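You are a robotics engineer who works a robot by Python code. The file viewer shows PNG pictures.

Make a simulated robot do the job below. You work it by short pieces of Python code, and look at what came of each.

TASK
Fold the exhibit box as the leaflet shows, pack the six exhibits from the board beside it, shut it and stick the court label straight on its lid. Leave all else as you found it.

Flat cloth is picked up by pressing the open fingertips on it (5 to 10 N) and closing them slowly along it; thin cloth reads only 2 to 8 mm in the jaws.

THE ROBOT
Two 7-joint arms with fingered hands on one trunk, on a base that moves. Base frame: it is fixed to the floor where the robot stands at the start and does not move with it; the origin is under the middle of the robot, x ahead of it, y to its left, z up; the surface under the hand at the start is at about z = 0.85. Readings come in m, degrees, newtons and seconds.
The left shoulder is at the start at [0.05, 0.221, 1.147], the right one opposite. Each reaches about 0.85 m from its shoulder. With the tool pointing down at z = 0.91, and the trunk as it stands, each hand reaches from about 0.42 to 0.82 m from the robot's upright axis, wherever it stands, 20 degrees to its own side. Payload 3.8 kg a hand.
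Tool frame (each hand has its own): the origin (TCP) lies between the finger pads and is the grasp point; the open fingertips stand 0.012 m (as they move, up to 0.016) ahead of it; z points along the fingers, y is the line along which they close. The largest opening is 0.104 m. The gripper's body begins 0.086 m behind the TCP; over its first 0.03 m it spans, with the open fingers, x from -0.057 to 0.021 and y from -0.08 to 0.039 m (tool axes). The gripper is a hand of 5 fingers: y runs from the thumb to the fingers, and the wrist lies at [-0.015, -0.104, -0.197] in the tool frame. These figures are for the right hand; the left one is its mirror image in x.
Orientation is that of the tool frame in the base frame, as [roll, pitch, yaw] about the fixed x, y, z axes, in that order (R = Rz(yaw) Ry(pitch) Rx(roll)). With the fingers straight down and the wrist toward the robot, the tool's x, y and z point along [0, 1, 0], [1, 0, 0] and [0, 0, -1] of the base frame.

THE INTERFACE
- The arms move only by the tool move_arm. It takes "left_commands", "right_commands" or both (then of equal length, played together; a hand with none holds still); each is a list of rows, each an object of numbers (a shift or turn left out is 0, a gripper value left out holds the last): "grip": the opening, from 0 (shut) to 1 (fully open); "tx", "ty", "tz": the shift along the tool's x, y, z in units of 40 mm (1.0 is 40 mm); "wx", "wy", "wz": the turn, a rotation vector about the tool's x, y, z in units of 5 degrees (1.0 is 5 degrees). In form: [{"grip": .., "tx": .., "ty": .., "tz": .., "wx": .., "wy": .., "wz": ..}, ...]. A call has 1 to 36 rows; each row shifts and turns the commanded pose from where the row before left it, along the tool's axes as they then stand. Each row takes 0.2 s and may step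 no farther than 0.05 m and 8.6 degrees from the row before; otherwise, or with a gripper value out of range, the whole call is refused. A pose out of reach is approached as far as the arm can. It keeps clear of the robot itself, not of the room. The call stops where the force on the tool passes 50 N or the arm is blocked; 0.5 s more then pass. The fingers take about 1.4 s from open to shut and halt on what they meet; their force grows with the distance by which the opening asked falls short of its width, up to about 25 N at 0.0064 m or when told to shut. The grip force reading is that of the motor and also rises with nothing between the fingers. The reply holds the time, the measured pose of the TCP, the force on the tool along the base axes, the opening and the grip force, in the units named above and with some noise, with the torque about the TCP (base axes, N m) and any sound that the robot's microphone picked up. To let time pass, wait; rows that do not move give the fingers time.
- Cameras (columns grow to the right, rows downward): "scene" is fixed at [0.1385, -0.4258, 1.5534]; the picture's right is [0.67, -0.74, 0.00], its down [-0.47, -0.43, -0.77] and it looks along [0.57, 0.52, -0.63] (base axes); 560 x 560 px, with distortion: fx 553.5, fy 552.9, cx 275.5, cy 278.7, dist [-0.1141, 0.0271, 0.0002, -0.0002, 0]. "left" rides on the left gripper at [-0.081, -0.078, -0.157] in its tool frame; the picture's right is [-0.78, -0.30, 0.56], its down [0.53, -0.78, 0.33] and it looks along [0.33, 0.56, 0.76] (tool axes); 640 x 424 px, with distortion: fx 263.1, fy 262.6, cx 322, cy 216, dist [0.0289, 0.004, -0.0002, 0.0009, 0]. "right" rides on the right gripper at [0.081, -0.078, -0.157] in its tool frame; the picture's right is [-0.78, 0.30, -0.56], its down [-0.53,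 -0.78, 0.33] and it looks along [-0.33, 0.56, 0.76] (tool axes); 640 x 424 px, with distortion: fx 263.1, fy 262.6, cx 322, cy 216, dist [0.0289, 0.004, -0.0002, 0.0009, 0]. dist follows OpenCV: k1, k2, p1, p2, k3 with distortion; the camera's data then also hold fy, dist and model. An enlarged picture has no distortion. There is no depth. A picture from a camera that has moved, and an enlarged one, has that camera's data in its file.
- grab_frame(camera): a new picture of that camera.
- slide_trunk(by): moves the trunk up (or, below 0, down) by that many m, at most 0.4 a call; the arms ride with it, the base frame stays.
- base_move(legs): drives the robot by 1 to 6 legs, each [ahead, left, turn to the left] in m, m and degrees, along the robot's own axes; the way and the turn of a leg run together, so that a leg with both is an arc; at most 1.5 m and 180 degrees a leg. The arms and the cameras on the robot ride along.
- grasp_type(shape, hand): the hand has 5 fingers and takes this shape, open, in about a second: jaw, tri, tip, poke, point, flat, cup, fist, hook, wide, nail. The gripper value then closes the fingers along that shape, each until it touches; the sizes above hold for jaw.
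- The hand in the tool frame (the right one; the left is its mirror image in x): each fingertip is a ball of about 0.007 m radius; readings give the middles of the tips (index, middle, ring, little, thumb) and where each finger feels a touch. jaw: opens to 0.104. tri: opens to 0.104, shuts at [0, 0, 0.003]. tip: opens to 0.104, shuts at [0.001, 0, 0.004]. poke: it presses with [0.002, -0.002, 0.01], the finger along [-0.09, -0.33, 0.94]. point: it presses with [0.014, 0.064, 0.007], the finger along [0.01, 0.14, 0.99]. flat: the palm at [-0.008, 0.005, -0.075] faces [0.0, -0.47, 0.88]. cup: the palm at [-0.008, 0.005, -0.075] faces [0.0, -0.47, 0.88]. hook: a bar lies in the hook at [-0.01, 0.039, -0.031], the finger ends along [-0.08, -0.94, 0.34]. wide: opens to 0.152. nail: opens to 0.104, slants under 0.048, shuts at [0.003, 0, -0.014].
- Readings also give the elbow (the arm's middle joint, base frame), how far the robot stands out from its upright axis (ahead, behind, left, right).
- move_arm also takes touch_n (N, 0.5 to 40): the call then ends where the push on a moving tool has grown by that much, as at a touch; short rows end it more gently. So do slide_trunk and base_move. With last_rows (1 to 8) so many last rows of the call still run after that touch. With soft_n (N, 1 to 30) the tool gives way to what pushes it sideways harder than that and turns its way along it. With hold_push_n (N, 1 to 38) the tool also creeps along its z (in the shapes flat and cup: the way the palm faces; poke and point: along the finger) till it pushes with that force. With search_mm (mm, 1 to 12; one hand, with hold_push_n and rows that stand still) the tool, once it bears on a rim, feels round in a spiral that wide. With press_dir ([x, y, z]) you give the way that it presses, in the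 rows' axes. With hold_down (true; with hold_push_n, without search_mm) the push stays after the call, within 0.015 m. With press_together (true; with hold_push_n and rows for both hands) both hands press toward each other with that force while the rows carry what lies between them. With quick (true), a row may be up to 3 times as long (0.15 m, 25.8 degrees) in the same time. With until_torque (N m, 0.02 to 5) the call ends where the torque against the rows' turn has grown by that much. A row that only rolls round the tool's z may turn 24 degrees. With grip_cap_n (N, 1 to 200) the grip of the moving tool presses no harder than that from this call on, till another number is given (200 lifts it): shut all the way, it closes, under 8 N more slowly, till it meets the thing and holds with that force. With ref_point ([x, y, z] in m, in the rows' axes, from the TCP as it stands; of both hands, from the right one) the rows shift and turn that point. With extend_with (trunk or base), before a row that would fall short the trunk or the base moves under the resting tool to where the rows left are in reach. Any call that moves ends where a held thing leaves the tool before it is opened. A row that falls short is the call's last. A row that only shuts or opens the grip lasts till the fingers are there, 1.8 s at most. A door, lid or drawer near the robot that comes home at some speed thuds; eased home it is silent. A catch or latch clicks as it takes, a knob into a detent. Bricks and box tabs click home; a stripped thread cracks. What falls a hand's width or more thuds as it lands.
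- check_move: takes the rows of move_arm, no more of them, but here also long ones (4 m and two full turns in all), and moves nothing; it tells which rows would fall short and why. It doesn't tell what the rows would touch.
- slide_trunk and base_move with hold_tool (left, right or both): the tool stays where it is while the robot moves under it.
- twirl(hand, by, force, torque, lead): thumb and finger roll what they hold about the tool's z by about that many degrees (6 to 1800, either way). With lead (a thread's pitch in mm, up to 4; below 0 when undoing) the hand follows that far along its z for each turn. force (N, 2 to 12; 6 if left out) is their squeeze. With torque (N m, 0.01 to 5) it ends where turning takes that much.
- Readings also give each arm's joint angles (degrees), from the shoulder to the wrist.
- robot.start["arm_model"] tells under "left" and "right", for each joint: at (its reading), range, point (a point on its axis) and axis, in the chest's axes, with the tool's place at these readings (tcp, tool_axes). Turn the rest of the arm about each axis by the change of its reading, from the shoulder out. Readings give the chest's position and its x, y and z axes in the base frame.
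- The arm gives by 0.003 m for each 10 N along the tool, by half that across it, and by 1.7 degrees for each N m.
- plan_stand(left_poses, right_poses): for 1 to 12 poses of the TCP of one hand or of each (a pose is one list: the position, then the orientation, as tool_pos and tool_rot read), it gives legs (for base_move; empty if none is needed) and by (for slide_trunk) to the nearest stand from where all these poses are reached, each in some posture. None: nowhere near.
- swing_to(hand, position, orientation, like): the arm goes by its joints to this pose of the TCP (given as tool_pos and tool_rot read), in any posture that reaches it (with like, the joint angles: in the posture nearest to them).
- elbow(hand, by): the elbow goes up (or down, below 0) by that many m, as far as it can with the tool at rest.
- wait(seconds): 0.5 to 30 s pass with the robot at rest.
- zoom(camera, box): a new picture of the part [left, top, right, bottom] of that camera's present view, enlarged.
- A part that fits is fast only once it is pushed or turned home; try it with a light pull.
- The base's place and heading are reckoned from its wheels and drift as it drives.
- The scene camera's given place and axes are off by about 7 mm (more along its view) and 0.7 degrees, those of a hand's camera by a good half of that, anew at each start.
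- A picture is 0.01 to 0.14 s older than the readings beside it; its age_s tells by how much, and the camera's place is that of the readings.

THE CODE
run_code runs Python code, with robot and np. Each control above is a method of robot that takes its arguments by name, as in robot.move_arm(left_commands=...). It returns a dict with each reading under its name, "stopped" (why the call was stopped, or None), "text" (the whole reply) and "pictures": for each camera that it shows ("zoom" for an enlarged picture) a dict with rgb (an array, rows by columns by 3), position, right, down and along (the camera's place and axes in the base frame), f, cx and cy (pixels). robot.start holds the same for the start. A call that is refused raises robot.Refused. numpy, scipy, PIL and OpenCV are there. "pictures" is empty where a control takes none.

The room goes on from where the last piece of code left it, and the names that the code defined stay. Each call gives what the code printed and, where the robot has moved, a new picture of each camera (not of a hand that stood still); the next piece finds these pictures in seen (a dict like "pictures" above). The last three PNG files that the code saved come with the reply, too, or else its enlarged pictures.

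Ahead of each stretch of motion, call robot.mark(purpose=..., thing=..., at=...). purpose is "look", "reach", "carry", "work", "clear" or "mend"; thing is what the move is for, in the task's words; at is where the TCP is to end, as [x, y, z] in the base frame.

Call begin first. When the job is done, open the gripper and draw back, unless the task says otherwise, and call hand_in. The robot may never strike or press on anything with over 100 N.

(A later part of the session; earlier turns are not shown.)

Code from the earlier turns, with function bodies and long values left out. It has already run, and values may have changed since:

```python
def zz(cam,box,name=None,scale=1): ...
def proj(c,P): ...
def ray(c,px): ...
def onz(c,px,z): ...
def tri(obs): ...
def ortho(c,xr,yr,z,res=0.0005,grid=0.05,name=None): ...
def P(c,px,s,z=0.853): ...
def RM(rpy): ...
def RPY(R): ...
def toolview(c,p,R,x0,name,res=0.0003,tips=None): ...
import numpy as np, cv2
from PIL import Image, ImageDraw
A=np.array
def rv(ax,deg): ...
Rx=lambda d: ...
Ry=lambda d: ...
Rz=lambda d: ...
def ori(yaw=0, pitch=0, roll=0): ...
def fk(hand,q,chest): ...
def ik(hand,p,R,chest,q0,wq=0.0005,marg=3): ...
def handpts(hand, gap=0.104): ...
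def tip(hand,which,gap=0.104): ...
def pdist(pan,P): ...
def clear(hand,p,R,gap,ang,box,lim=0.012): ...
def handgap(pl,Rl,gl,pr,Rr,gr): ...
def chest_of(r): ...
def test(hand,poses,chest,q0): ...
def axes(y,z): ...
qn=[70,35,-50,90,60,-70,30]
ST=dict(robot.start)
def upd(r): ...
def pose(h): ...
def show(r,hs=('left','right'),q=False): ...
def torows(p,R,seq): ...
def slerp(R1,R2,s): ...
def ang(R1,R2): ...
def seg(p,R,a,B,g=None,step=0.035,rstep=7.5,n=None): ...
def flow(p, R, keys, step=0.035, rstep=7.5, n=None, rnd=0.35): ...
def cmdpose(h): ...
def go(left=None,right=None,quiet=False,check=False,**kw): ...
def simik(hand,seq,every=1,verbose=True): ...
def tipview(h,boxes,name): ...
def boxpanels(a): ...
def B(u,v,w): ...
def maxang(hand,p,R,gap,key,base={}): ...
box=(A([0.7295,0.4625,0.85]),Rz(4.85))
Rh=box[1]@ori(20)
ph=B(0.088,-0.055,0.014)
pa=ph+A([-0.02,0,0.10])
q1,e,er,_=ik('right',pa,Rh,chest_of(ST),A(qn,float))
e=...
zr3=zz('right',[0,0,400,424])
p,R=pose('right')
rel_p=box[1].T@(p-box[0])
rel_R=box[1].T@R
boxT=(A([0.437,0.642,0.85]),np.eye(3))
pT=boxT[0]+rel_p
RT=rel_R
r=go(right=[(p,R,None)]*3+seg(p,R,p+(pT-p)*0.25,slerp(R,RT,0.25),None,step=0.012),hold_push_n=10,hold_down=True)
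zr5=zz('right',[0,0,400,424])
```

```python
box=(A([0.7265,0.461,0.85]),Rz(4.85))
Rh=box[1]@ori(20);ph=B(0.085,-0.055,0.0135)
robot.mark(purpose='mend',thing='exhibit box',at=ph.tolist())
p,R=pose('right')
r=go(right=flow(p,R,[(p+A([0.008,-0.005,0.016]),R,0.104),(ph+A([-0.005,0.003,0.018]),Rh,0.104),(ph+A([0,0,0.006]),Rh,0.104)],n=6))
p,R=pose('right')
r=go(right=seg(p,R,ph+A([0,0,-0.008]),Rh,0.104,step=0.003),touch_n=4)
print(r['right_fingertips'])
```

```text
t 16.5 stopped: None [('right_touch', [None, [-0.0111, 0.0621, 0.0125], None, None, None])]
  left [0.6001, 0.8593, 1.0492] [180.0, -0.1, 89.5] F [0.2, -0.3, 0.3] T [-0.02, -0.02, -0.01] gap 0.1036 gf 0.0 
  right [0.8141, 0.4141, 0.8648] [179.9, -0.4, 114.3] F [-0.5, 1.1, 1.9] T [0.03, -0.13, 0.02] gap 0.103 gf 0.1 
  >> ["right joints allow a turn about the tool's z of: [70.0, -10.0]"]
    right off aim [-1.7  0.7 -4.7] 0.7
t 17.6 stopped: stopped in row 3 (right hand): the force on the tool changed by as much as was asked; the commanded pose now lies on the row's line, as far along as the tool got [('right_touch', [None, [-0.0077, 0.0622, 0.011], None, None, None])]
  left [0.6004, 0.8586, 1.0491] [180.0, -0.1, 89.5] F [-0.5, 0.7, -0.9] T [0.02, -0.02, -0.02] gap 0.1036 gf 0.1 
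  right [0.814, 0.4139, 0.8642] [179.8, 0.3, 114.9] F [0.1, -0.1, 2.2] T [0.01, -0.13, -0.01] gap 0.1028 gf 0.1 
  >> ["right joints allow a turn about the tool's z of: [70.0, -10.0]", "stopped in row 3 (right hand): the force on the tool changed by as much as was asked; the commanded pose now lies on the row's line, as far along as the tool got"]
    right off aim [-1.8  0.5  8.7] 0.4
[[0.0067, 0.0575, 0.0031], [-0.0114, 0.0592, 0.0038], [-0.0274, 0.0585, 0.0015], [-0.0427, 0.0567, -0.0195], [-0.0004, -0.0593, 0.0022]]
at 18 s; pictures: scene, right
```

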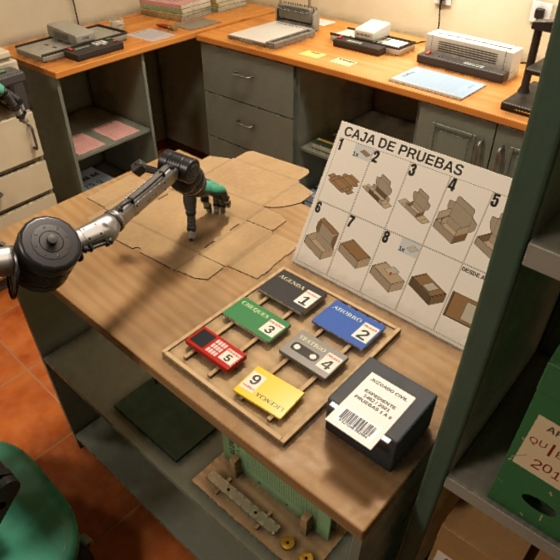

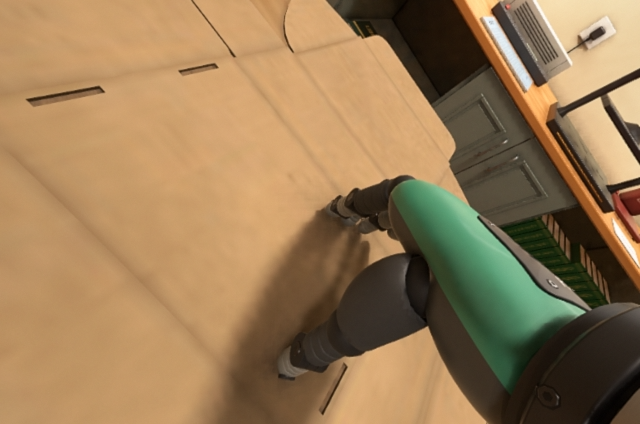

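```python
r=upd(robot.grasp_type(shape='wide',hand='right'));show(r,('right',));print(r['right_fingertips'])
p,R=pose('right')
tp=A(r['right_fingertips']);dz=p[2]-(0.853+0.007+tp[:,2].max());print('room',dz)
r=go(right=seg(p,R,p+A([0.012,0.001,-dz-0.006]),Rh,0.104,step=0.005),touch_n=4)
print(r['right_fingertips'])
```

```text
t 18.5 stopped: None []
  right [0.8142, 0.4137, 0.8634] [-180.0, 0.1, 114.9] F [0.4, -0.6, 0.5] T [0.02, 0.0, 0.01] gap 0.1485 gf 0.1 
[[0.0054, 0.0809, -0.0121], [-0.0113, 0.0801, -0.0107], [-0.028, 0.0791, -0.0134], [-0.0455, 0.0731, -0.032], [0.0005, -0.0824, -0.014]]
room 0.014100000000000001
t 20.4 stopped: stopped in row 5 (right hand): the force on the tool changed by as much as was asked; the commanded pose now lies on the row's line, as far along as the tool got [('right_touch', [None, [-0.0087, 0.0879, -0.0064], None, None, None])]
  left [0.6003, 0.8586, 1.0492] [180.0, -0.1, 89.5] F [0.6, 0.4, 0.8] T [0.02, -0.01, -0.01] gap 0.1036 gf 0.0 
  right [0.8271, 0.416, 0.8458] [179.8, 0.1, 114.9] F [0.4, -0.5, 1.0] T [0.05, -0.14, 0.0] gap 0.1519 gf 0.2 
  >> ["right joints allow a turn about the tool's z of: [50.0, 0.0]", "stopped in row 5 (right hand): the force on the tool changed by as much as was asked; the commanded pose now lies on the row's line, as far along as the tool got"]
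    right off aim [0.9 1.3 2.5] 0.2
[[0.0063, 0.0817, -0.0156], [-0.0111, 0.0837, -0.0143], [-0.0273, 0.0847, -0.0173], [-0.0456, 0.0782, -0.0376], [-0.0002, -0.0841, -0.0151]]
at 20 s; pictures: scene, right
```

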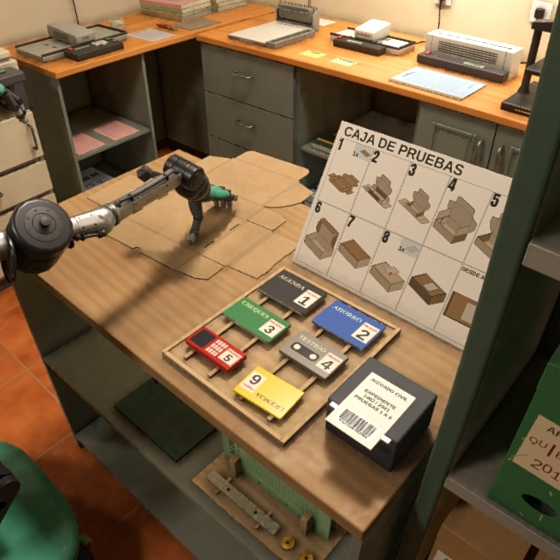

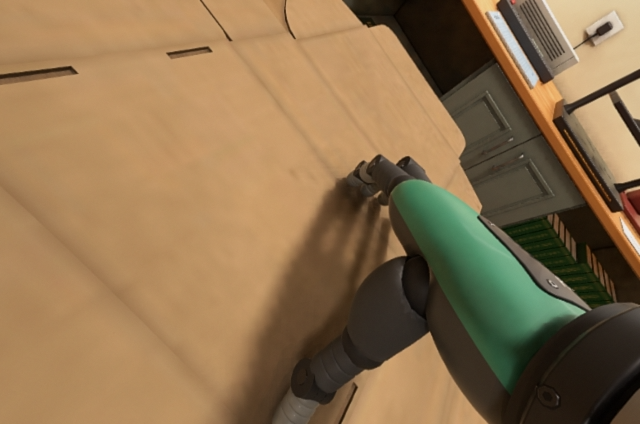

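```python
def bright(z,name,g=0.6,s=1.5):
    im=Image.fromarray((255*(z['rgb']/255.)**g).astype(np.uint8));im=im.resize((int(im.width*s),int(im.height*s)),Image.LANCZOS);im.save(name)
bright(zz('scene',[180,175,250,250]),'a.png',s=1.7)
bright(zz('right',[335,140,425,210]),'b.png')
bright(zz('right',[255,345,365,424]),'c.png')
```

```text
at 20 s; pictures: a.png, b.png, c.png
```

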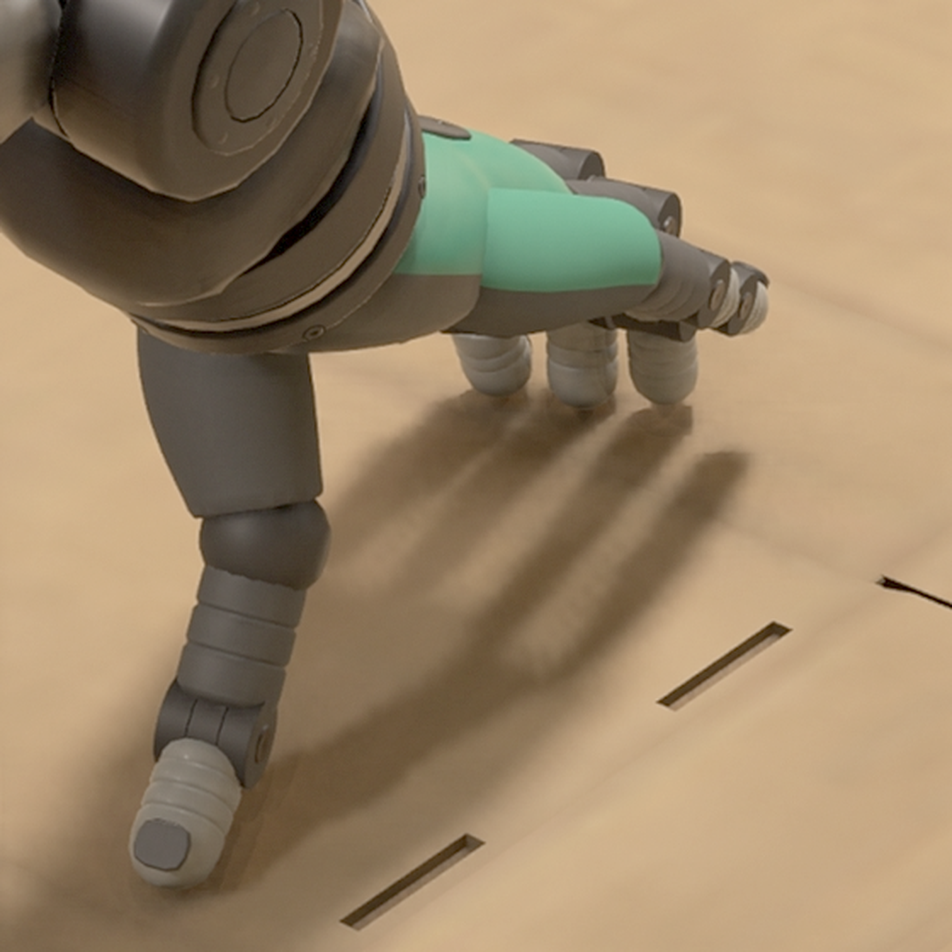

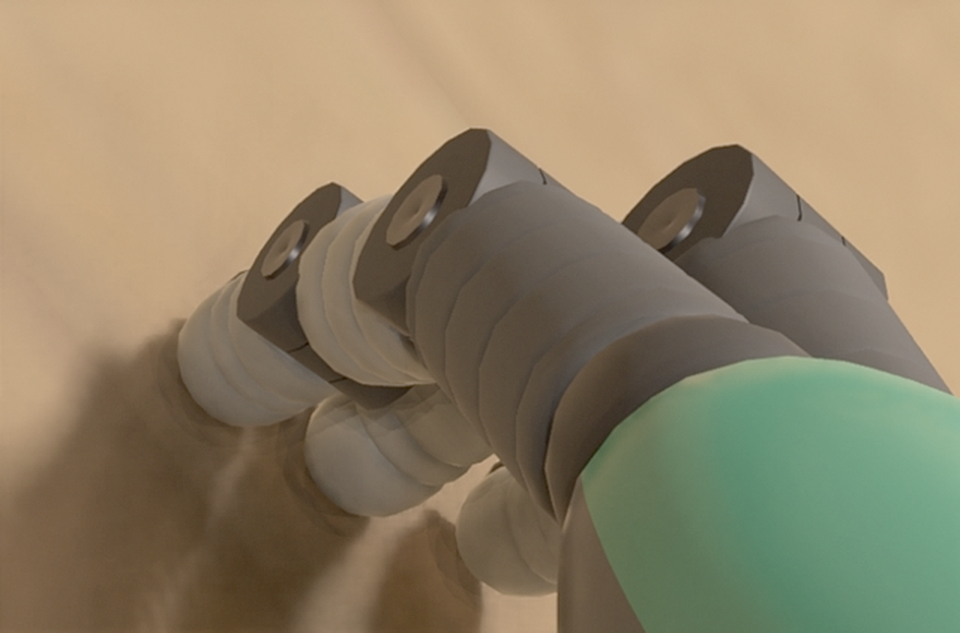

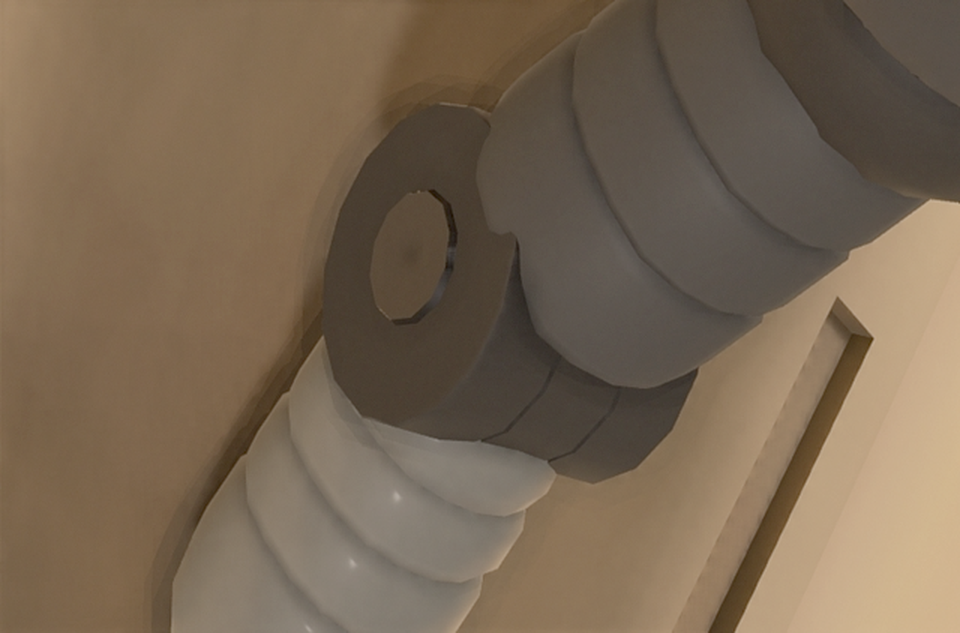

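```python
def cmdpose(h):
    p,R=pose(h);F=A(ST[h+'_force']);Tq=A(ST[h+'_ft_torque'])
    if np.linalg.norm(F)<2.5:return p,R
    Ft=R.T@F;return p-R@(Ft*A([0.00018,0.00018,0.0004])),R
p,R=pose('right')
rel_p=box[1].T@(p-box[0]);rel_R=box[1].T@R
pT=boxT[0]+rel_p;RT=rel_R;p_dr0,R_dr0=p,R
robot.mark(purpose='carry',thing='exhibit box',at=pT.tolist())
r=go(right=[(p,R,None)]*3+seg(p,R,p+(pT-p)*0.1,slerp(R,RT,0.1),None,step=0.009),hold_push_n=9,hold_down=True)
zr5=zz('right',[0,0,400,424])
ortho(zr5,(0.65,1.1),(0.25,0.75),0.853,res=0.0005,name='a.png',grid=0.05);print(r['right_fingertips'])
```

```text
t 22.2 stopped: None [('right_touch', [None, [-0.009, 0.0892, -0.0077], None, None, [-0.0012, -0.0841, -0.0106]])]
  left [0.5991, 0.8592, 1.0492] [180.0, -0.1, 89.5] F [0.1, 0.2, 0.1] T [0.02, -0.03, -0.03] gap 0.1036 gf 0.1 
  right [0.7974, 0.4317, 0.8448] [179.2, 0.1, 114.3] F [3.4, -2.0, 11.2] T [-0.01, -0.06, -0.01] gap 0.1519 gf 0.0 
  >> ["right joints allow a turn about the tool's z of: [70.0, -20.0]"]
    right off aim [-0.3 -1.6 -1. ] 0.6
[[0.0063, 0.0817, -0.0156], [-0.0112, 0.0851, -0.0144], [-0.0273, 0.0847, -0.0173], [-0.0456, 0.0782, -0.0376], [-0.0009, -0.0846, -0.015]]
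at 22 s; pictures: scene, right, a.png
```

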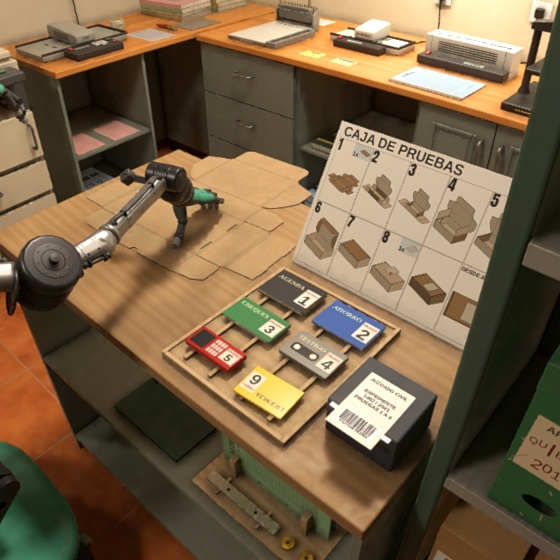

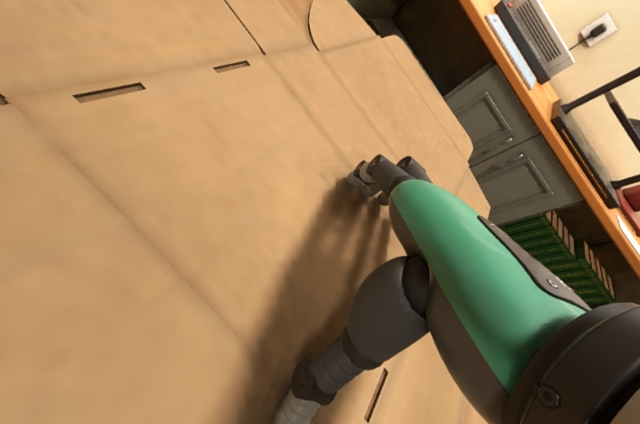

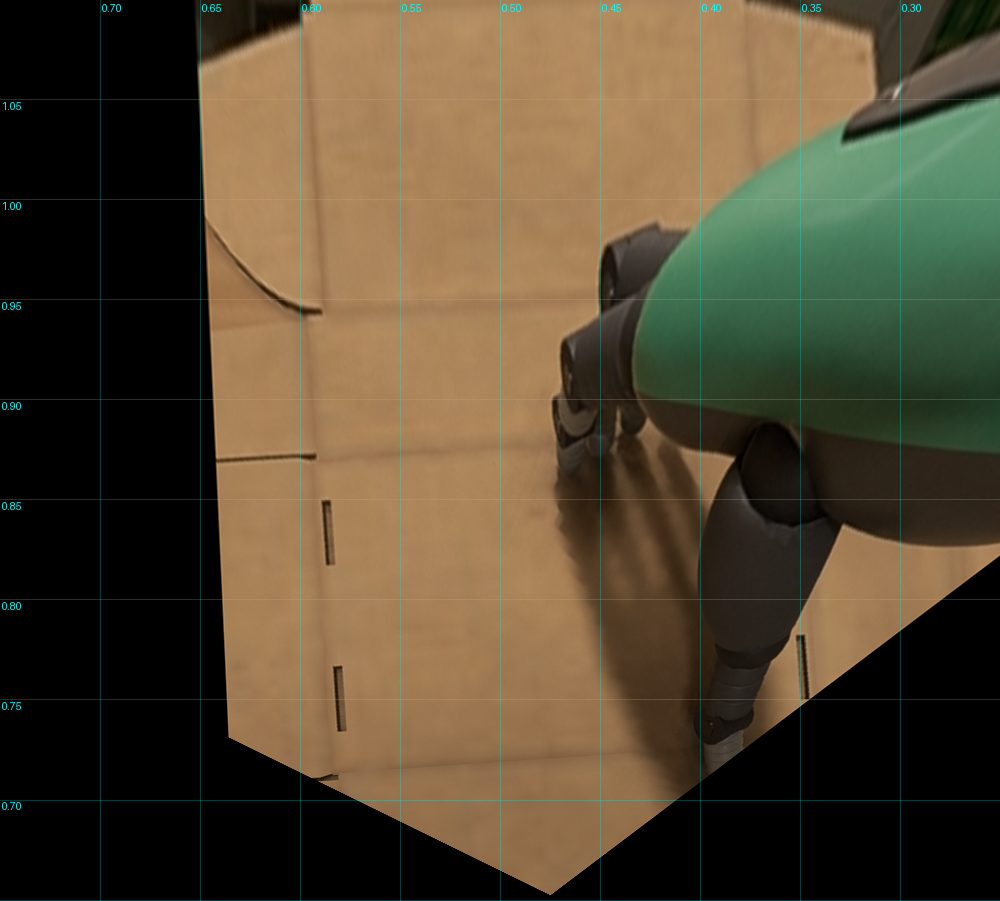

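```python
def rot_about(p,R,c,Rw): return c+Rw@(p-c),Rw@R
p,R=cmdpose('right');c=p+R@A([-0.001,-0.0846,-0.008])
ax=R[:,0]
p1,R1=rot_about(p,R,c,rv(ax,-5))
print((p1+R1@A([0,0.085,-0.008]))-(p+R@A([0,0.085,-0.008])))
d=A([-0.85,0.53,0])
robot.mark(purpose='carry',thing='exhibit box',at=(p1+d*0.035).tolist())
r=go(right=seg(p,R,p1,R1,None,n=2)+seg(p1,R1,p1+d*0.035,R1,None,step=0.009),hold_push_n=8,hold_down=True)
zr5=zz('right',[0,0,400,424])
ortho(zr5,(0.65,1.1),(0.25,0.75),0.853,res=0.0005,name='a.png',grid=0.05);print(r['right_fingertips'])
```

```text
[-0.0008 -0.0003  0.0148]
t 23.9 stopped: None [('right_touch', [None, None, None, None, [0.0, -0.0833, -0.0095]])]
  left [0.5993, 0.8591, 1.0492] [180.0, -0.1, 89.5] F [0.3, 0.5, 0.5] T [0.0, 0.01, 0.0] gap 0.1036 gf 0.1 
  right [0.7657, 0.4504, 0.8493] [175.9, -0.1, 114.8] F [3.2, -1.3, 8.7] T [-0.34, 0.66, 0.23] gap 0.1519 gf 0.0 
  >> ["right joints allow a turn about the tool's z of: [90.0, -50.0]"]
    right off aim [-1.6 -0.3  1.6] 1.8
[[0.0063, 0.0817, -0.0156], [-0.011, 0.0832, -0.014], [-0.0273, 0.0847, -0.0173], [-0.0456, 0.0782, -0.0376], [0.0003, -0.0836, -0.0159]]
at 24 s; pictures: scene, right, a.png
```

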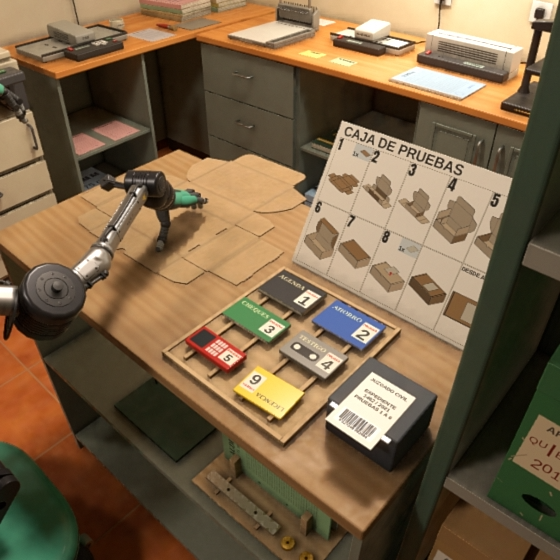

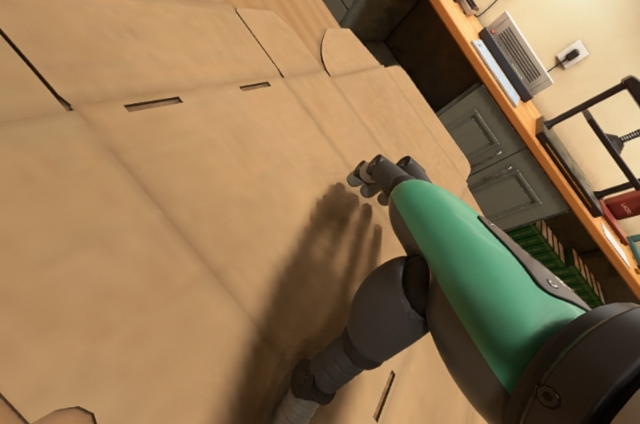

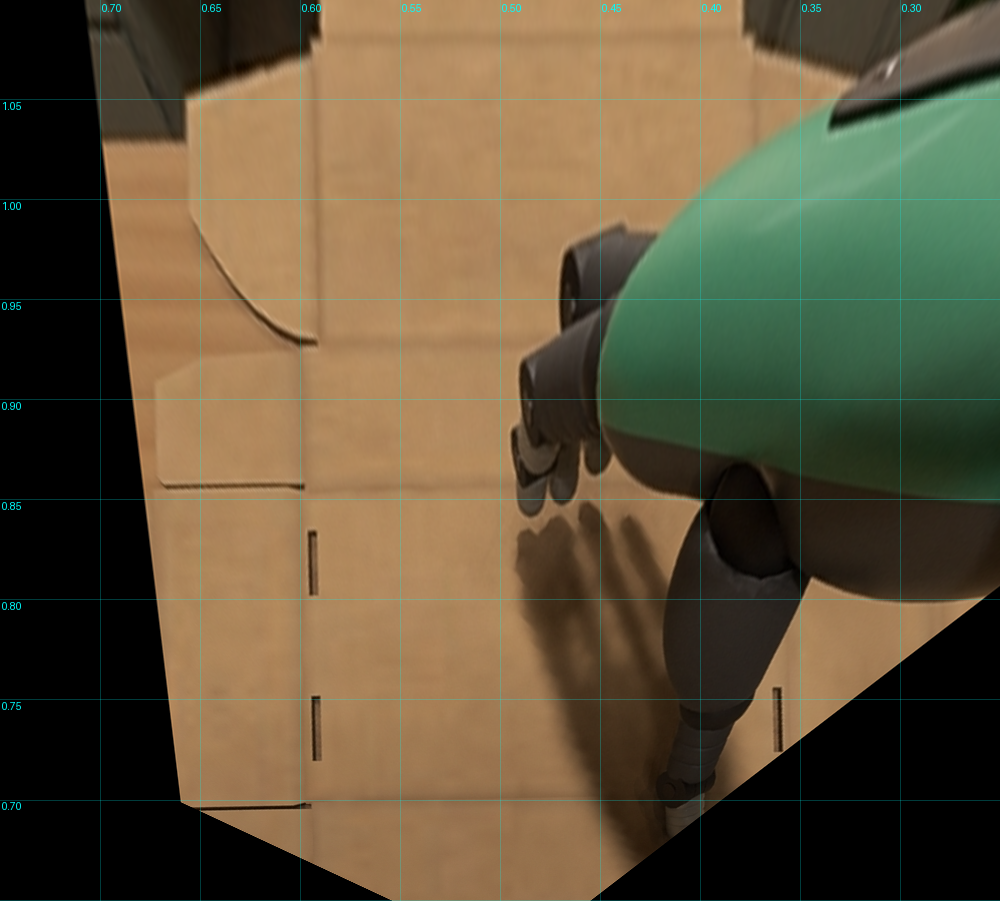

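```python
box=(A([0.6995,0.477,0.85]),Rz(1.0))
p,R=cmdpose('right');Rf=ori(25)
pf=B(0.135,0.012,0)-Rf@A([-0.011,0.104,0]);pf[2]=0.858
robot.mark(purpose='reach',thing='exhibit box',at=pf.tolist())
r=go(right=flow(p,R,[(p+A([0,0,0.010]),R,None),(pf,Rf,None)],n=3),quiet=True)
r=upd(robot.grasp_type(shape='flat',hand='right'));show(r,('right',));print(r['right_fingertips'])
```

```text
t 25.9 stopped: None []
  right [0.736, 0.4594, 0.8539] [179.1, 0.0, 114.4] F [-0.4, 0.0, -0.2] T [0.0, -0.01, 0.0] gap 0.0959 gf 0.1 
[[0.0124, 0.0944, -0.0243], [-0.0105, 0.1054, -0.0175], [-0.0317, 0.0967, -0.024], [-0.0537, 0.0758, -0.0359], [0.0528, 0.0503, -0.0466]]
at 26 s; pictures: scene, right
```

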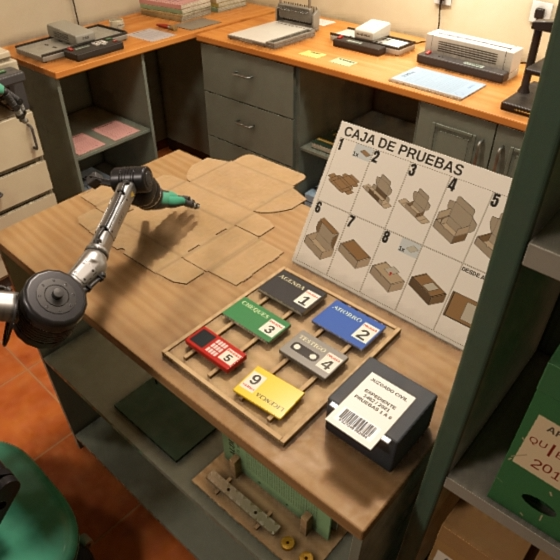

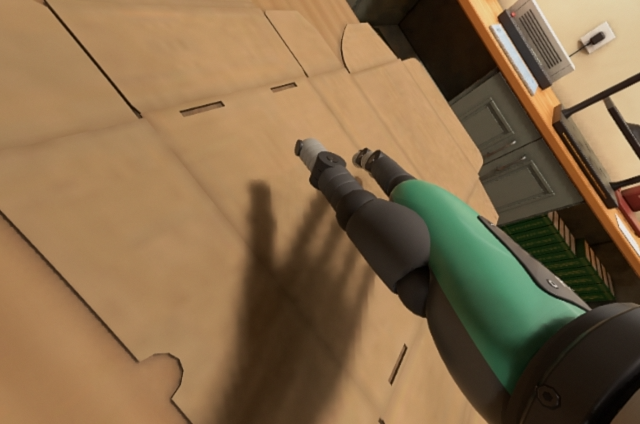

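```python
p,R=pose('right')
r=go(right=seg(p,R,p+A([0,0,-0.022]),R,None,step=0.0055),touch_n=4)
p,R=pose('right');print(r['right_fingertips'])
rel_p=box[1].T@(p-box[0]);rel_R=box[1].T@R
pT=boxT[0]+rel_p;RT=rel_R
robot.mark(purpose='carry',thing='exhibit box',at=pT.tolist())
r=go(right=[(p,R,None)]*2+seg(p,R,p+(pT-p)*0.45,slerp(R,RT,0.45),None,step=0.016),hold_push_n=7,hold_down=True,press_dir=[0,0,1])
zr5=zz('right',[0,0,400,424])
ortho(zr5,(0.45,1.0),(0.3,0.85),0.853,res=0.0005,name='a.png',grid=0.05);print(r['right_fingertips'])
```

```text
t 27.4 stopped: None [('right_touch', [None, [-0.0109, 0.1086, -0.0166], None, None, None])]
  left [0.5994, 0.8587, 1.05] [180.0, -0.1, 89.5] F [0.2, -0.3, 0.0] T [-0.01, -0.03, 0.01] gap 0.1036 gf 0.1 
  right [0.7358, 0.4584, 0.8333] [178.5, 0.0, 114.3] F [-1.3, -0.7, 3.2] T [0.08, -0.28, -0.04] gap 0.0959 gf 0.0 
  >> ["right joints allow a turn about the tool's z of: [100.0, -50.0]"]
    right off aim [-0.2 -1.   1.4] 0.6
[[0.0122, 0.0962, -0.0237], [-0.01, 0.1075, -0.0203], [-0.0322, 0.0972, -0.0223], [-0.0547, 0.0747, -0.0359], [0.0397, 0.0551, -0.047]]
t 30.1 stopped: None [('right_touch', [None, [-0.0109, 0.1081, -0.0174], None, None, None])]
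  left [0.5999, 0.8587, 1.049] [180.0, -0.1, 89.5] F [0.0, -0.2, -0.4] T [0.03, 0.0, -0.02] gap 0.1036 gf 0.1 
  right [0.6196, 0.5323, 0.8319] [177.3, 0.2, 113.9] F [1.6, -1.8, 8.3] T [0.31, -0.81, -0.27] gap 0.0959 gf 0.0 
  >> ["right joints allow a turn about the tool's z of: [80.0, -130.0]"]
    right off aim [ 2.1 -0.1 -1.4] 1.2
[[0.0112, 0.0961, -0.0237], [-0.0119, 0.1079, -0.0219], [-0.0317, 0.0972, -0.0233], [-0.0547, 0.0747, -0.0359], [0.0397, 0.0551, -0.047]]
at 30 s; pictures: scene, right, a.png
```

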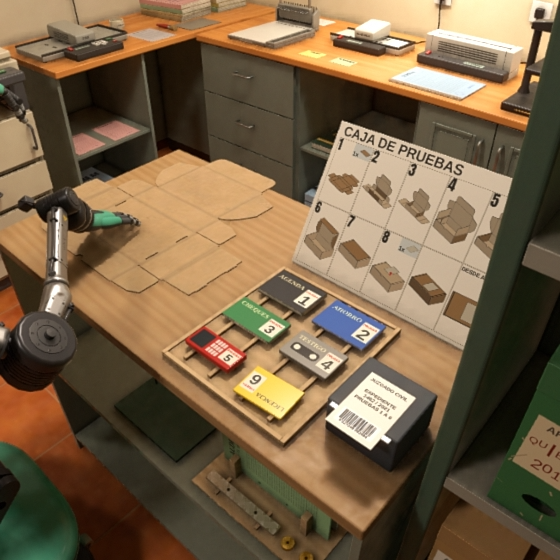

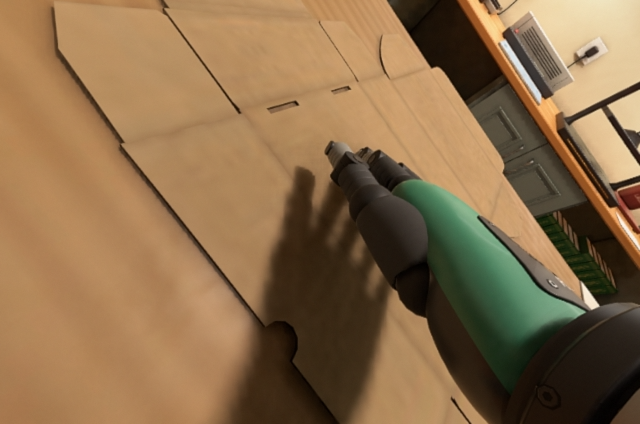

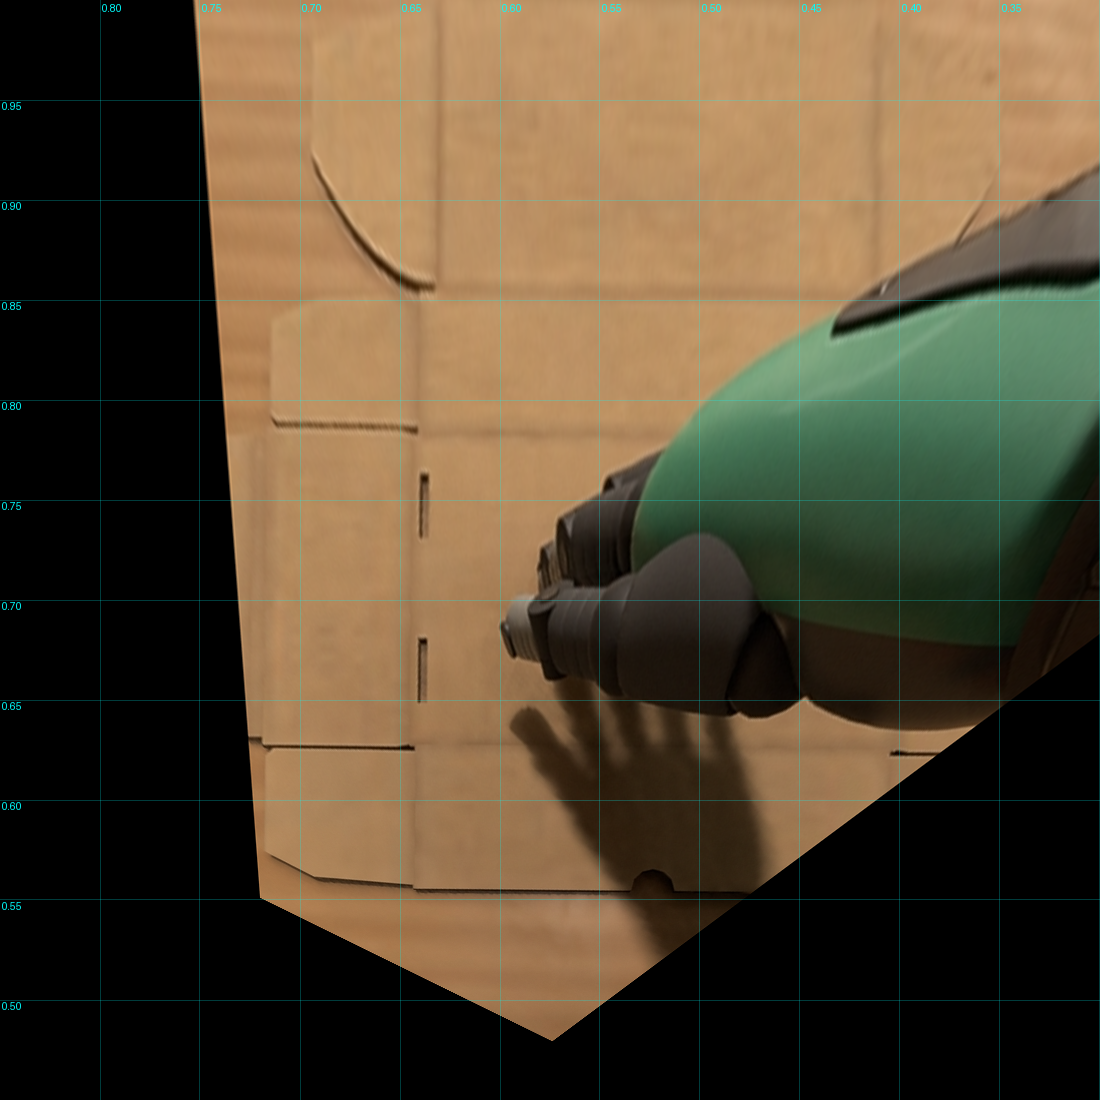

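```python
box=(A([0.6255,0.523,0.85]),Rz(-0.6))
p,R=pose('right');d=boxT[0]-box[0];print(d)
robot.mark(purpose='carry',thing='exhibit box',at=(p+d).tolist())
r=go(right=[(p,R,None)]*3+seg(p,R,p+d*0.4,R,None,step=0.011),hold_push_n=13,hold_down=True,press_dir=[0,0,1])
zr5=zz('right',[0,0,400,424])
ortho(zr5,(0.4,0.95),(0.35,0.9),0.853,res=0.0005,name='a.png',grid=0.05);print(r['right_fingertips'])
```

```text
[-0.1885  0.119   0.    ]
t 33.0 stopped: None [('right_touch', [None, [-0.0101, 0.1067, -0.0176], None, None, None])]
  left [0.5997, 0.8586, 1.0492] [180.0, -0.1, 89.5] F [-0.1, 0.1, -0.2] T [-0.01, -0.03, 0.0] gap 0.1036 gf 0.0 
  right [0.546, 0.5786, 0.8298] [176.3, 0.0, 113.3] F [5.3, -2.1, 11.9] T [0.48, -1.28, -0.44] gap 0.0959 gf 0.1 
  >> ["right joints allow a turn about the tool's z of: [60.0, -210.0]"]
    right off aim [ 1.8 -1.3 -2.1] 1.2
[[0.0112, 0.0961, -0.0237], [-0.0096, 0.1071, -0.0212], [-0.0317, 0.0972, -0.0233], [-0.0547, 0.0747, -0.0359], [0.0397, 0.0551, -0.047]]
at 33 s; pictures: scene, right, a.png
```

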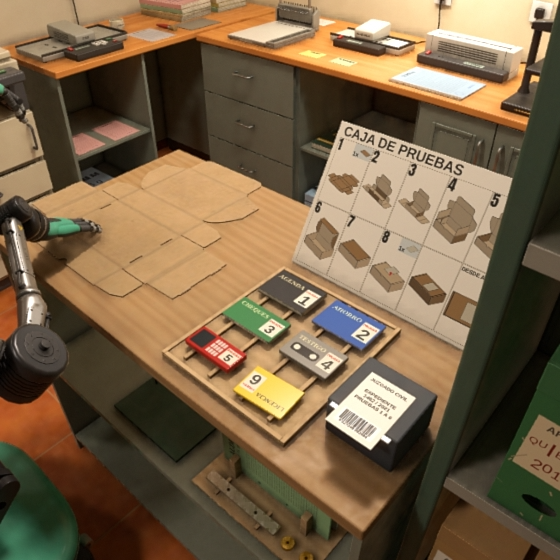

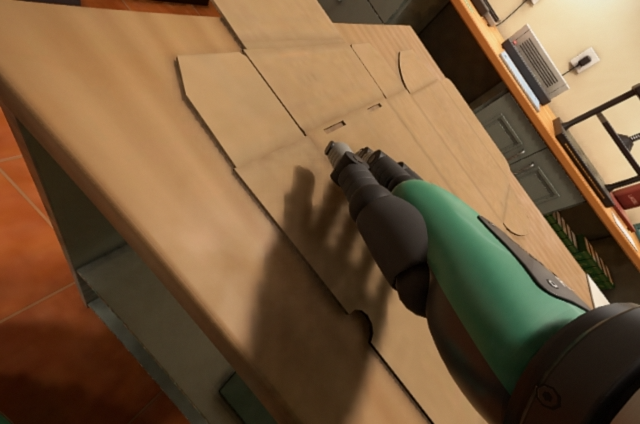

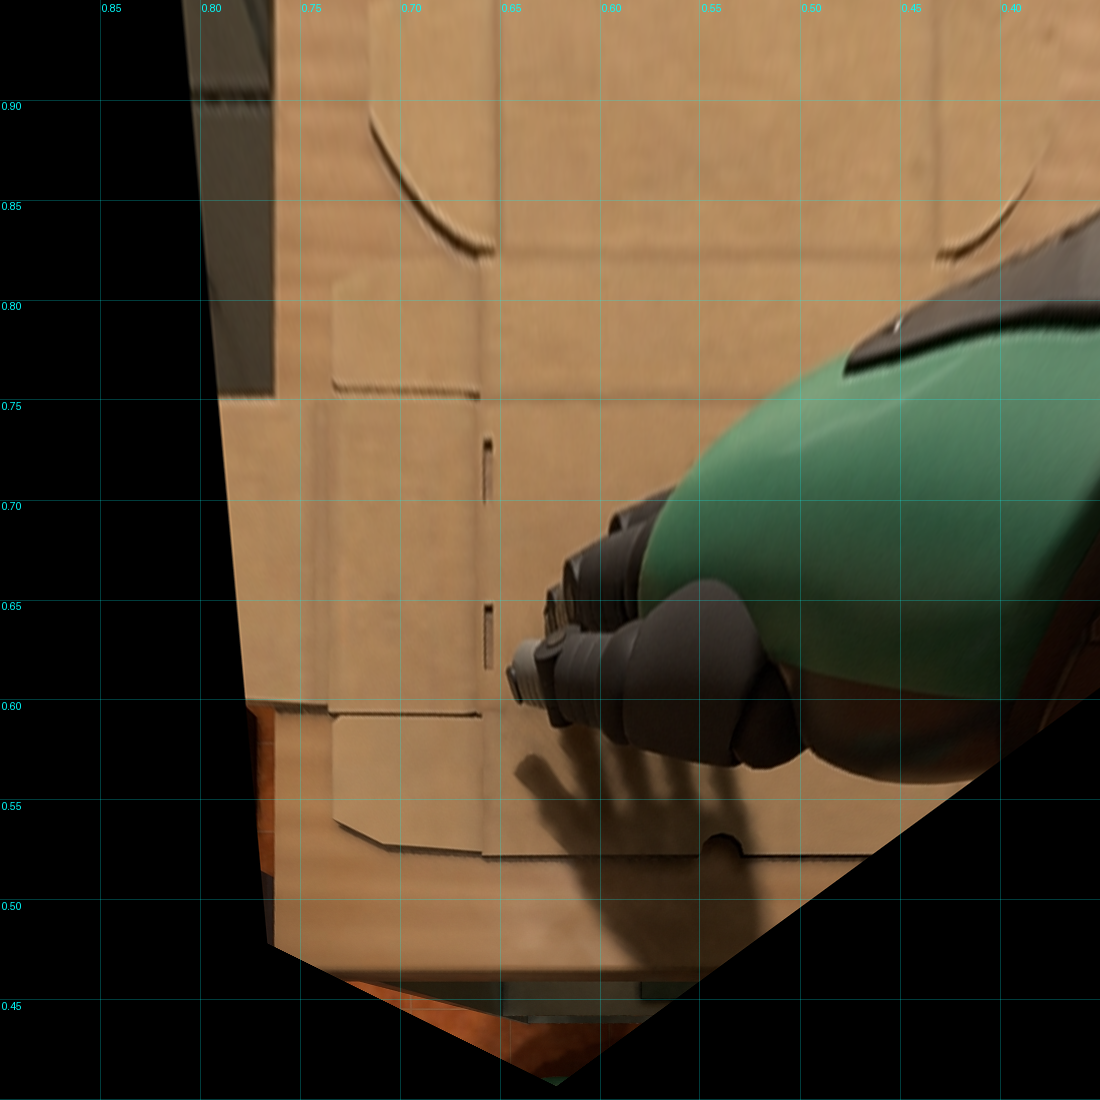

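```python
box=(A([0.593,0.54,0.85]),Rz(-0.2))
p,R=pose('right');d=boxT[0]-box[0];print(d)
r=go(right=[(p,R,None)]*3+seg(p,R,p+d*0.27,R,None,step=0.011),hold_push_n=3.5,hold_down=True,press_dir=[0,0,1])
zr5=zz('right',[0,0,400,424])
ortho(zr5,(0.4,0.95),(0.35,0.9),0.853,res=0.0005,name='a.png',grid=0.05);print(r['right_fingertips'])
```

```text
[-0.156  0.102  0.   ]
t 35.1 stopped: None [('right_touch', [None, [-0.0109, 0.1019, -0.0096], None, None, None])]
  left [0.6, 0.8588, 1.0491] [180.0, -0.1, 89.5] F [0.2, -0.3, 0.2] T [0.02, -0.01, 0.0] gap 0.1036 gf 0.0 
  right [0.5017, 0.6054, 0.84] [178.0, 0.1, 113.8] F [1.8, -2.6, 5.8] T [0.19, -0.55, -0.2] gap 0.0959 gf 0.1 
  >> ["right joints allow a turn about the tool's z of: [50.0, -220.0]"]
    right off aim [-2.2 -0.7 10.2] 1.8
[[0.0112, 0.0961, -0.0237], [-0.0103, 0.1019, -0.0136], [-0.0314, 0.0971, -0.0242], [-0.0547, 0.0747, -0.0359], [0.0397, 0.0551, -0.047]]
at 35 s; pictures: scene, right, a.png
```

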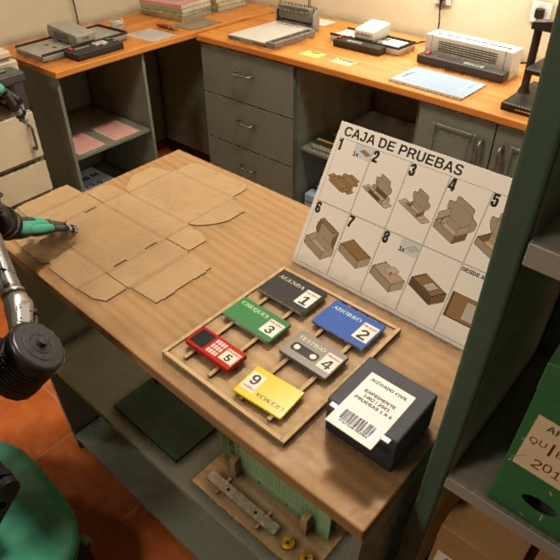

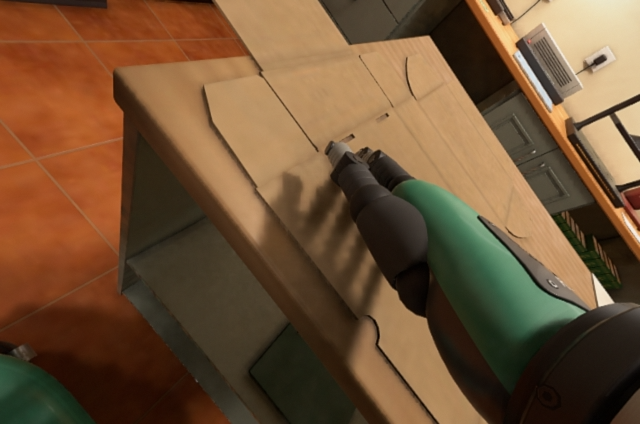

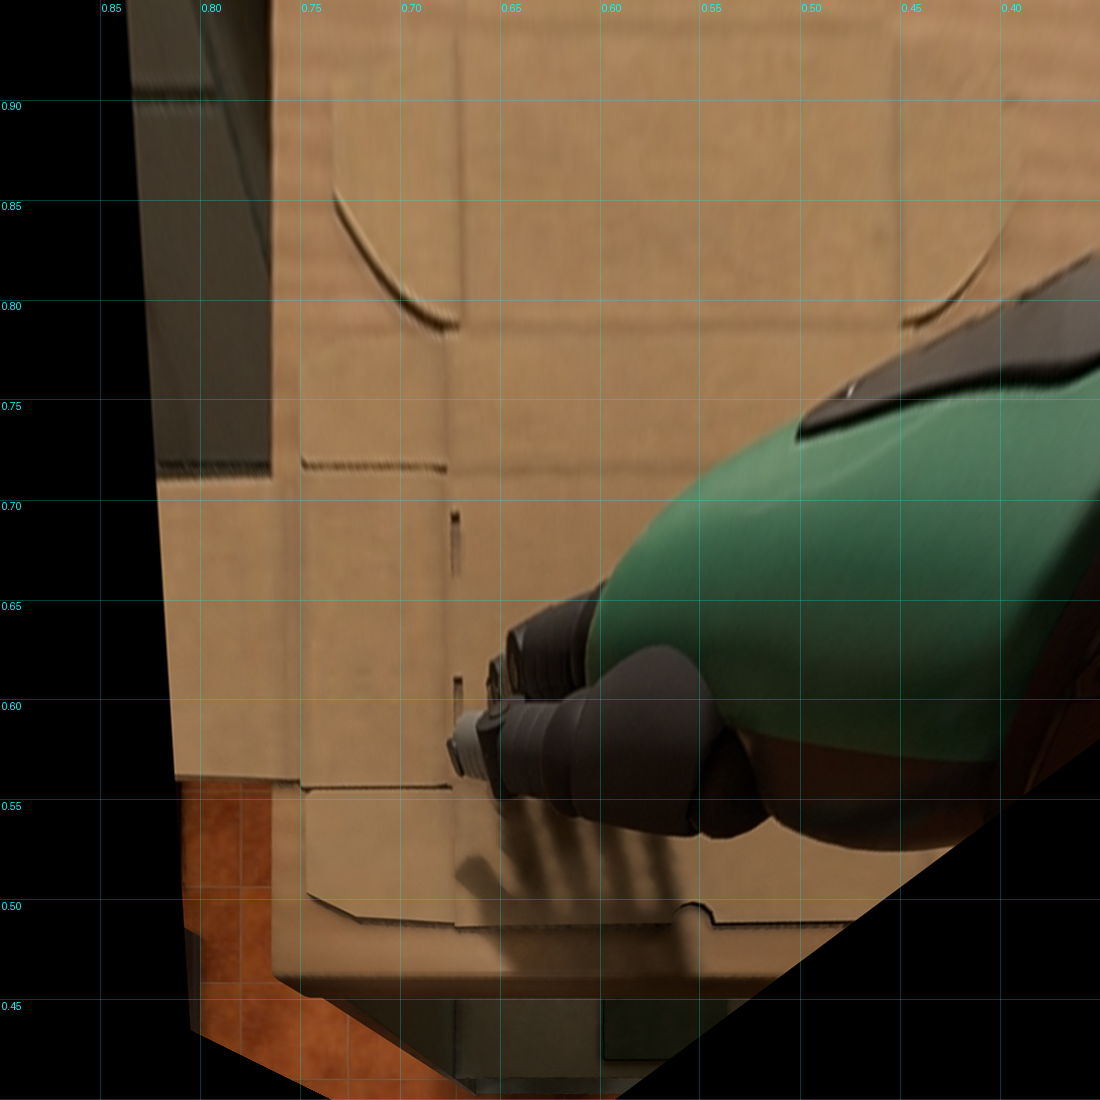

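```python
box=(A([0.559,0.561,0.85]),Rz(0.7))
Rp=ori(-50,85);pp=B(0.04,0.245,0.0015);pre=pp-Rp[:,2]*0.065
p,R=pose('left')
sl=flow(p,R,[(pre+A([0,0.02,0.10]),ori(-40,62),0.07),(pre,Rp,0.05)],step=0.03,rstep=8)
p2,R2=pose('right');Rh=ori(20);ph=boxT[0]+A([0.088,-0.055,0.015])
sr=seg(p2,R2,p2+A([0,0,0.03]),R2,None,n=2)+seg(p2+A([0,0,0.03]),R2,ph+A([0,0,0.035]),Rh,None,n=4)
simik('left',sl,3);print(len(sl))
for s in sl:print(clear('left',s[0],s[1],s[2],{},box,0.02),end='')
print(clear('left',pp,Rp,0.003,{},box,0.02))
go(left=sl,right=sr,check=True)
```

```text
0 [ 45.  65. -15. 120.  61. -83.  31.] err 0.000 0.0 [0.23 1.05 1.06]
3 [  5.  48.  21. 128.  61. -63.   6.] err 0.000 0.0 [0.15 1.01 0.96]
6 [ -4.  26.  31. 123.  86. -54. -38.] err 0.000 0.0 [0.1  0.93 0.89]
9 [  1.  12.  34. 106. 112. -68. -77.] err 0.000 0.0 [0.12 0.87 0.86]
12 [  11.    8.   32.   72.  128.  -90. -103.] err 0.000 0.0 [0.17 0.85 0.86]
13
{}{}{}{}{}{}{}{}{}{}{}{}{}{'innerL': (0, (11, 9, 4))}
every row is in reach
left fingertips at the last pose, as now bent (base frame): [[0.555, 0.846, 0.915], [0.569, 0.856, 0.916], [0.579, 0.87, 0.917], [0.578, 0.894, 0.916], [0.552, 0.858, 0.799]]
right fingertips at the last pose, as now bent (base frame): [[0.612, 0.631, 0.921], [0.625, 0.612, 0.911], [0.628, 0.591, 0.921], [0.616, 0.562, 0.933], [0.565, 0.645, 0.945]]
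at 35 s; pictures: scene
```

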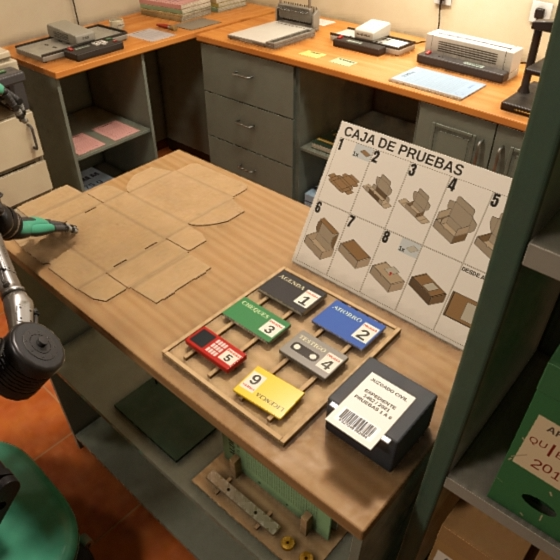

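```python
robot.mark(purpose='reach',thing='exhibit box',at=pp.tolist())
r=go(left=sl,right=sr)
r=upd(robot.grasp_type(shape='jaw',hand='right'));show(r)
zr5=zz('right',[0,0,400,424])
ortho(zr5,(0.4,0.95),(0.35,0.9),0.853,res=0.0005,name='a.png',grid=0.05)
```

```text
t 38.2 stopped: None []
  left [0.5533, 0.8567, 0.8581] [94.8, 0.2, 40.2] F [-0.6, 0.6, 0.0] T [0.01, -0.01, 0.01] gap 0.0496 gf 0.0 
  right [0.5264, 0.5873, 0.8977] [-178.7, 0.1, 110.1] F [-0.4, 0.2, -0.4] T [-0.01, 0.0, 0.0] gap 0.0959 gf 0.1 
  >> ["left joints allow a turn about the tool's z of: [80.0, -130.0]", "right joints allow a turn about the tool's z of: [30.0, -210.0]"]
    left off aim [-1.1  0.6  0.9] 0.3
    right off aim [ 1.4  0.3 -2.3] 1.3
t 39.1 stopped: None []
  left [0.553, 0.8567, 0.8577] [94.9, 0.2, 40.1] F [-0.3, 0.3, 0.1] T [0.01, 0.0, 0.01] gap 0.0494 gf 0.2 
  right [0.526, 0.5873, 0.8978] [-178.7, 0.2, 110.3] F [-0.1, -0.4, 0.2] T [0.0, -0.04, -0.01] gap 0.0972 gf 0.2
at 39 s; pictures: scene, right, left, a.png
```

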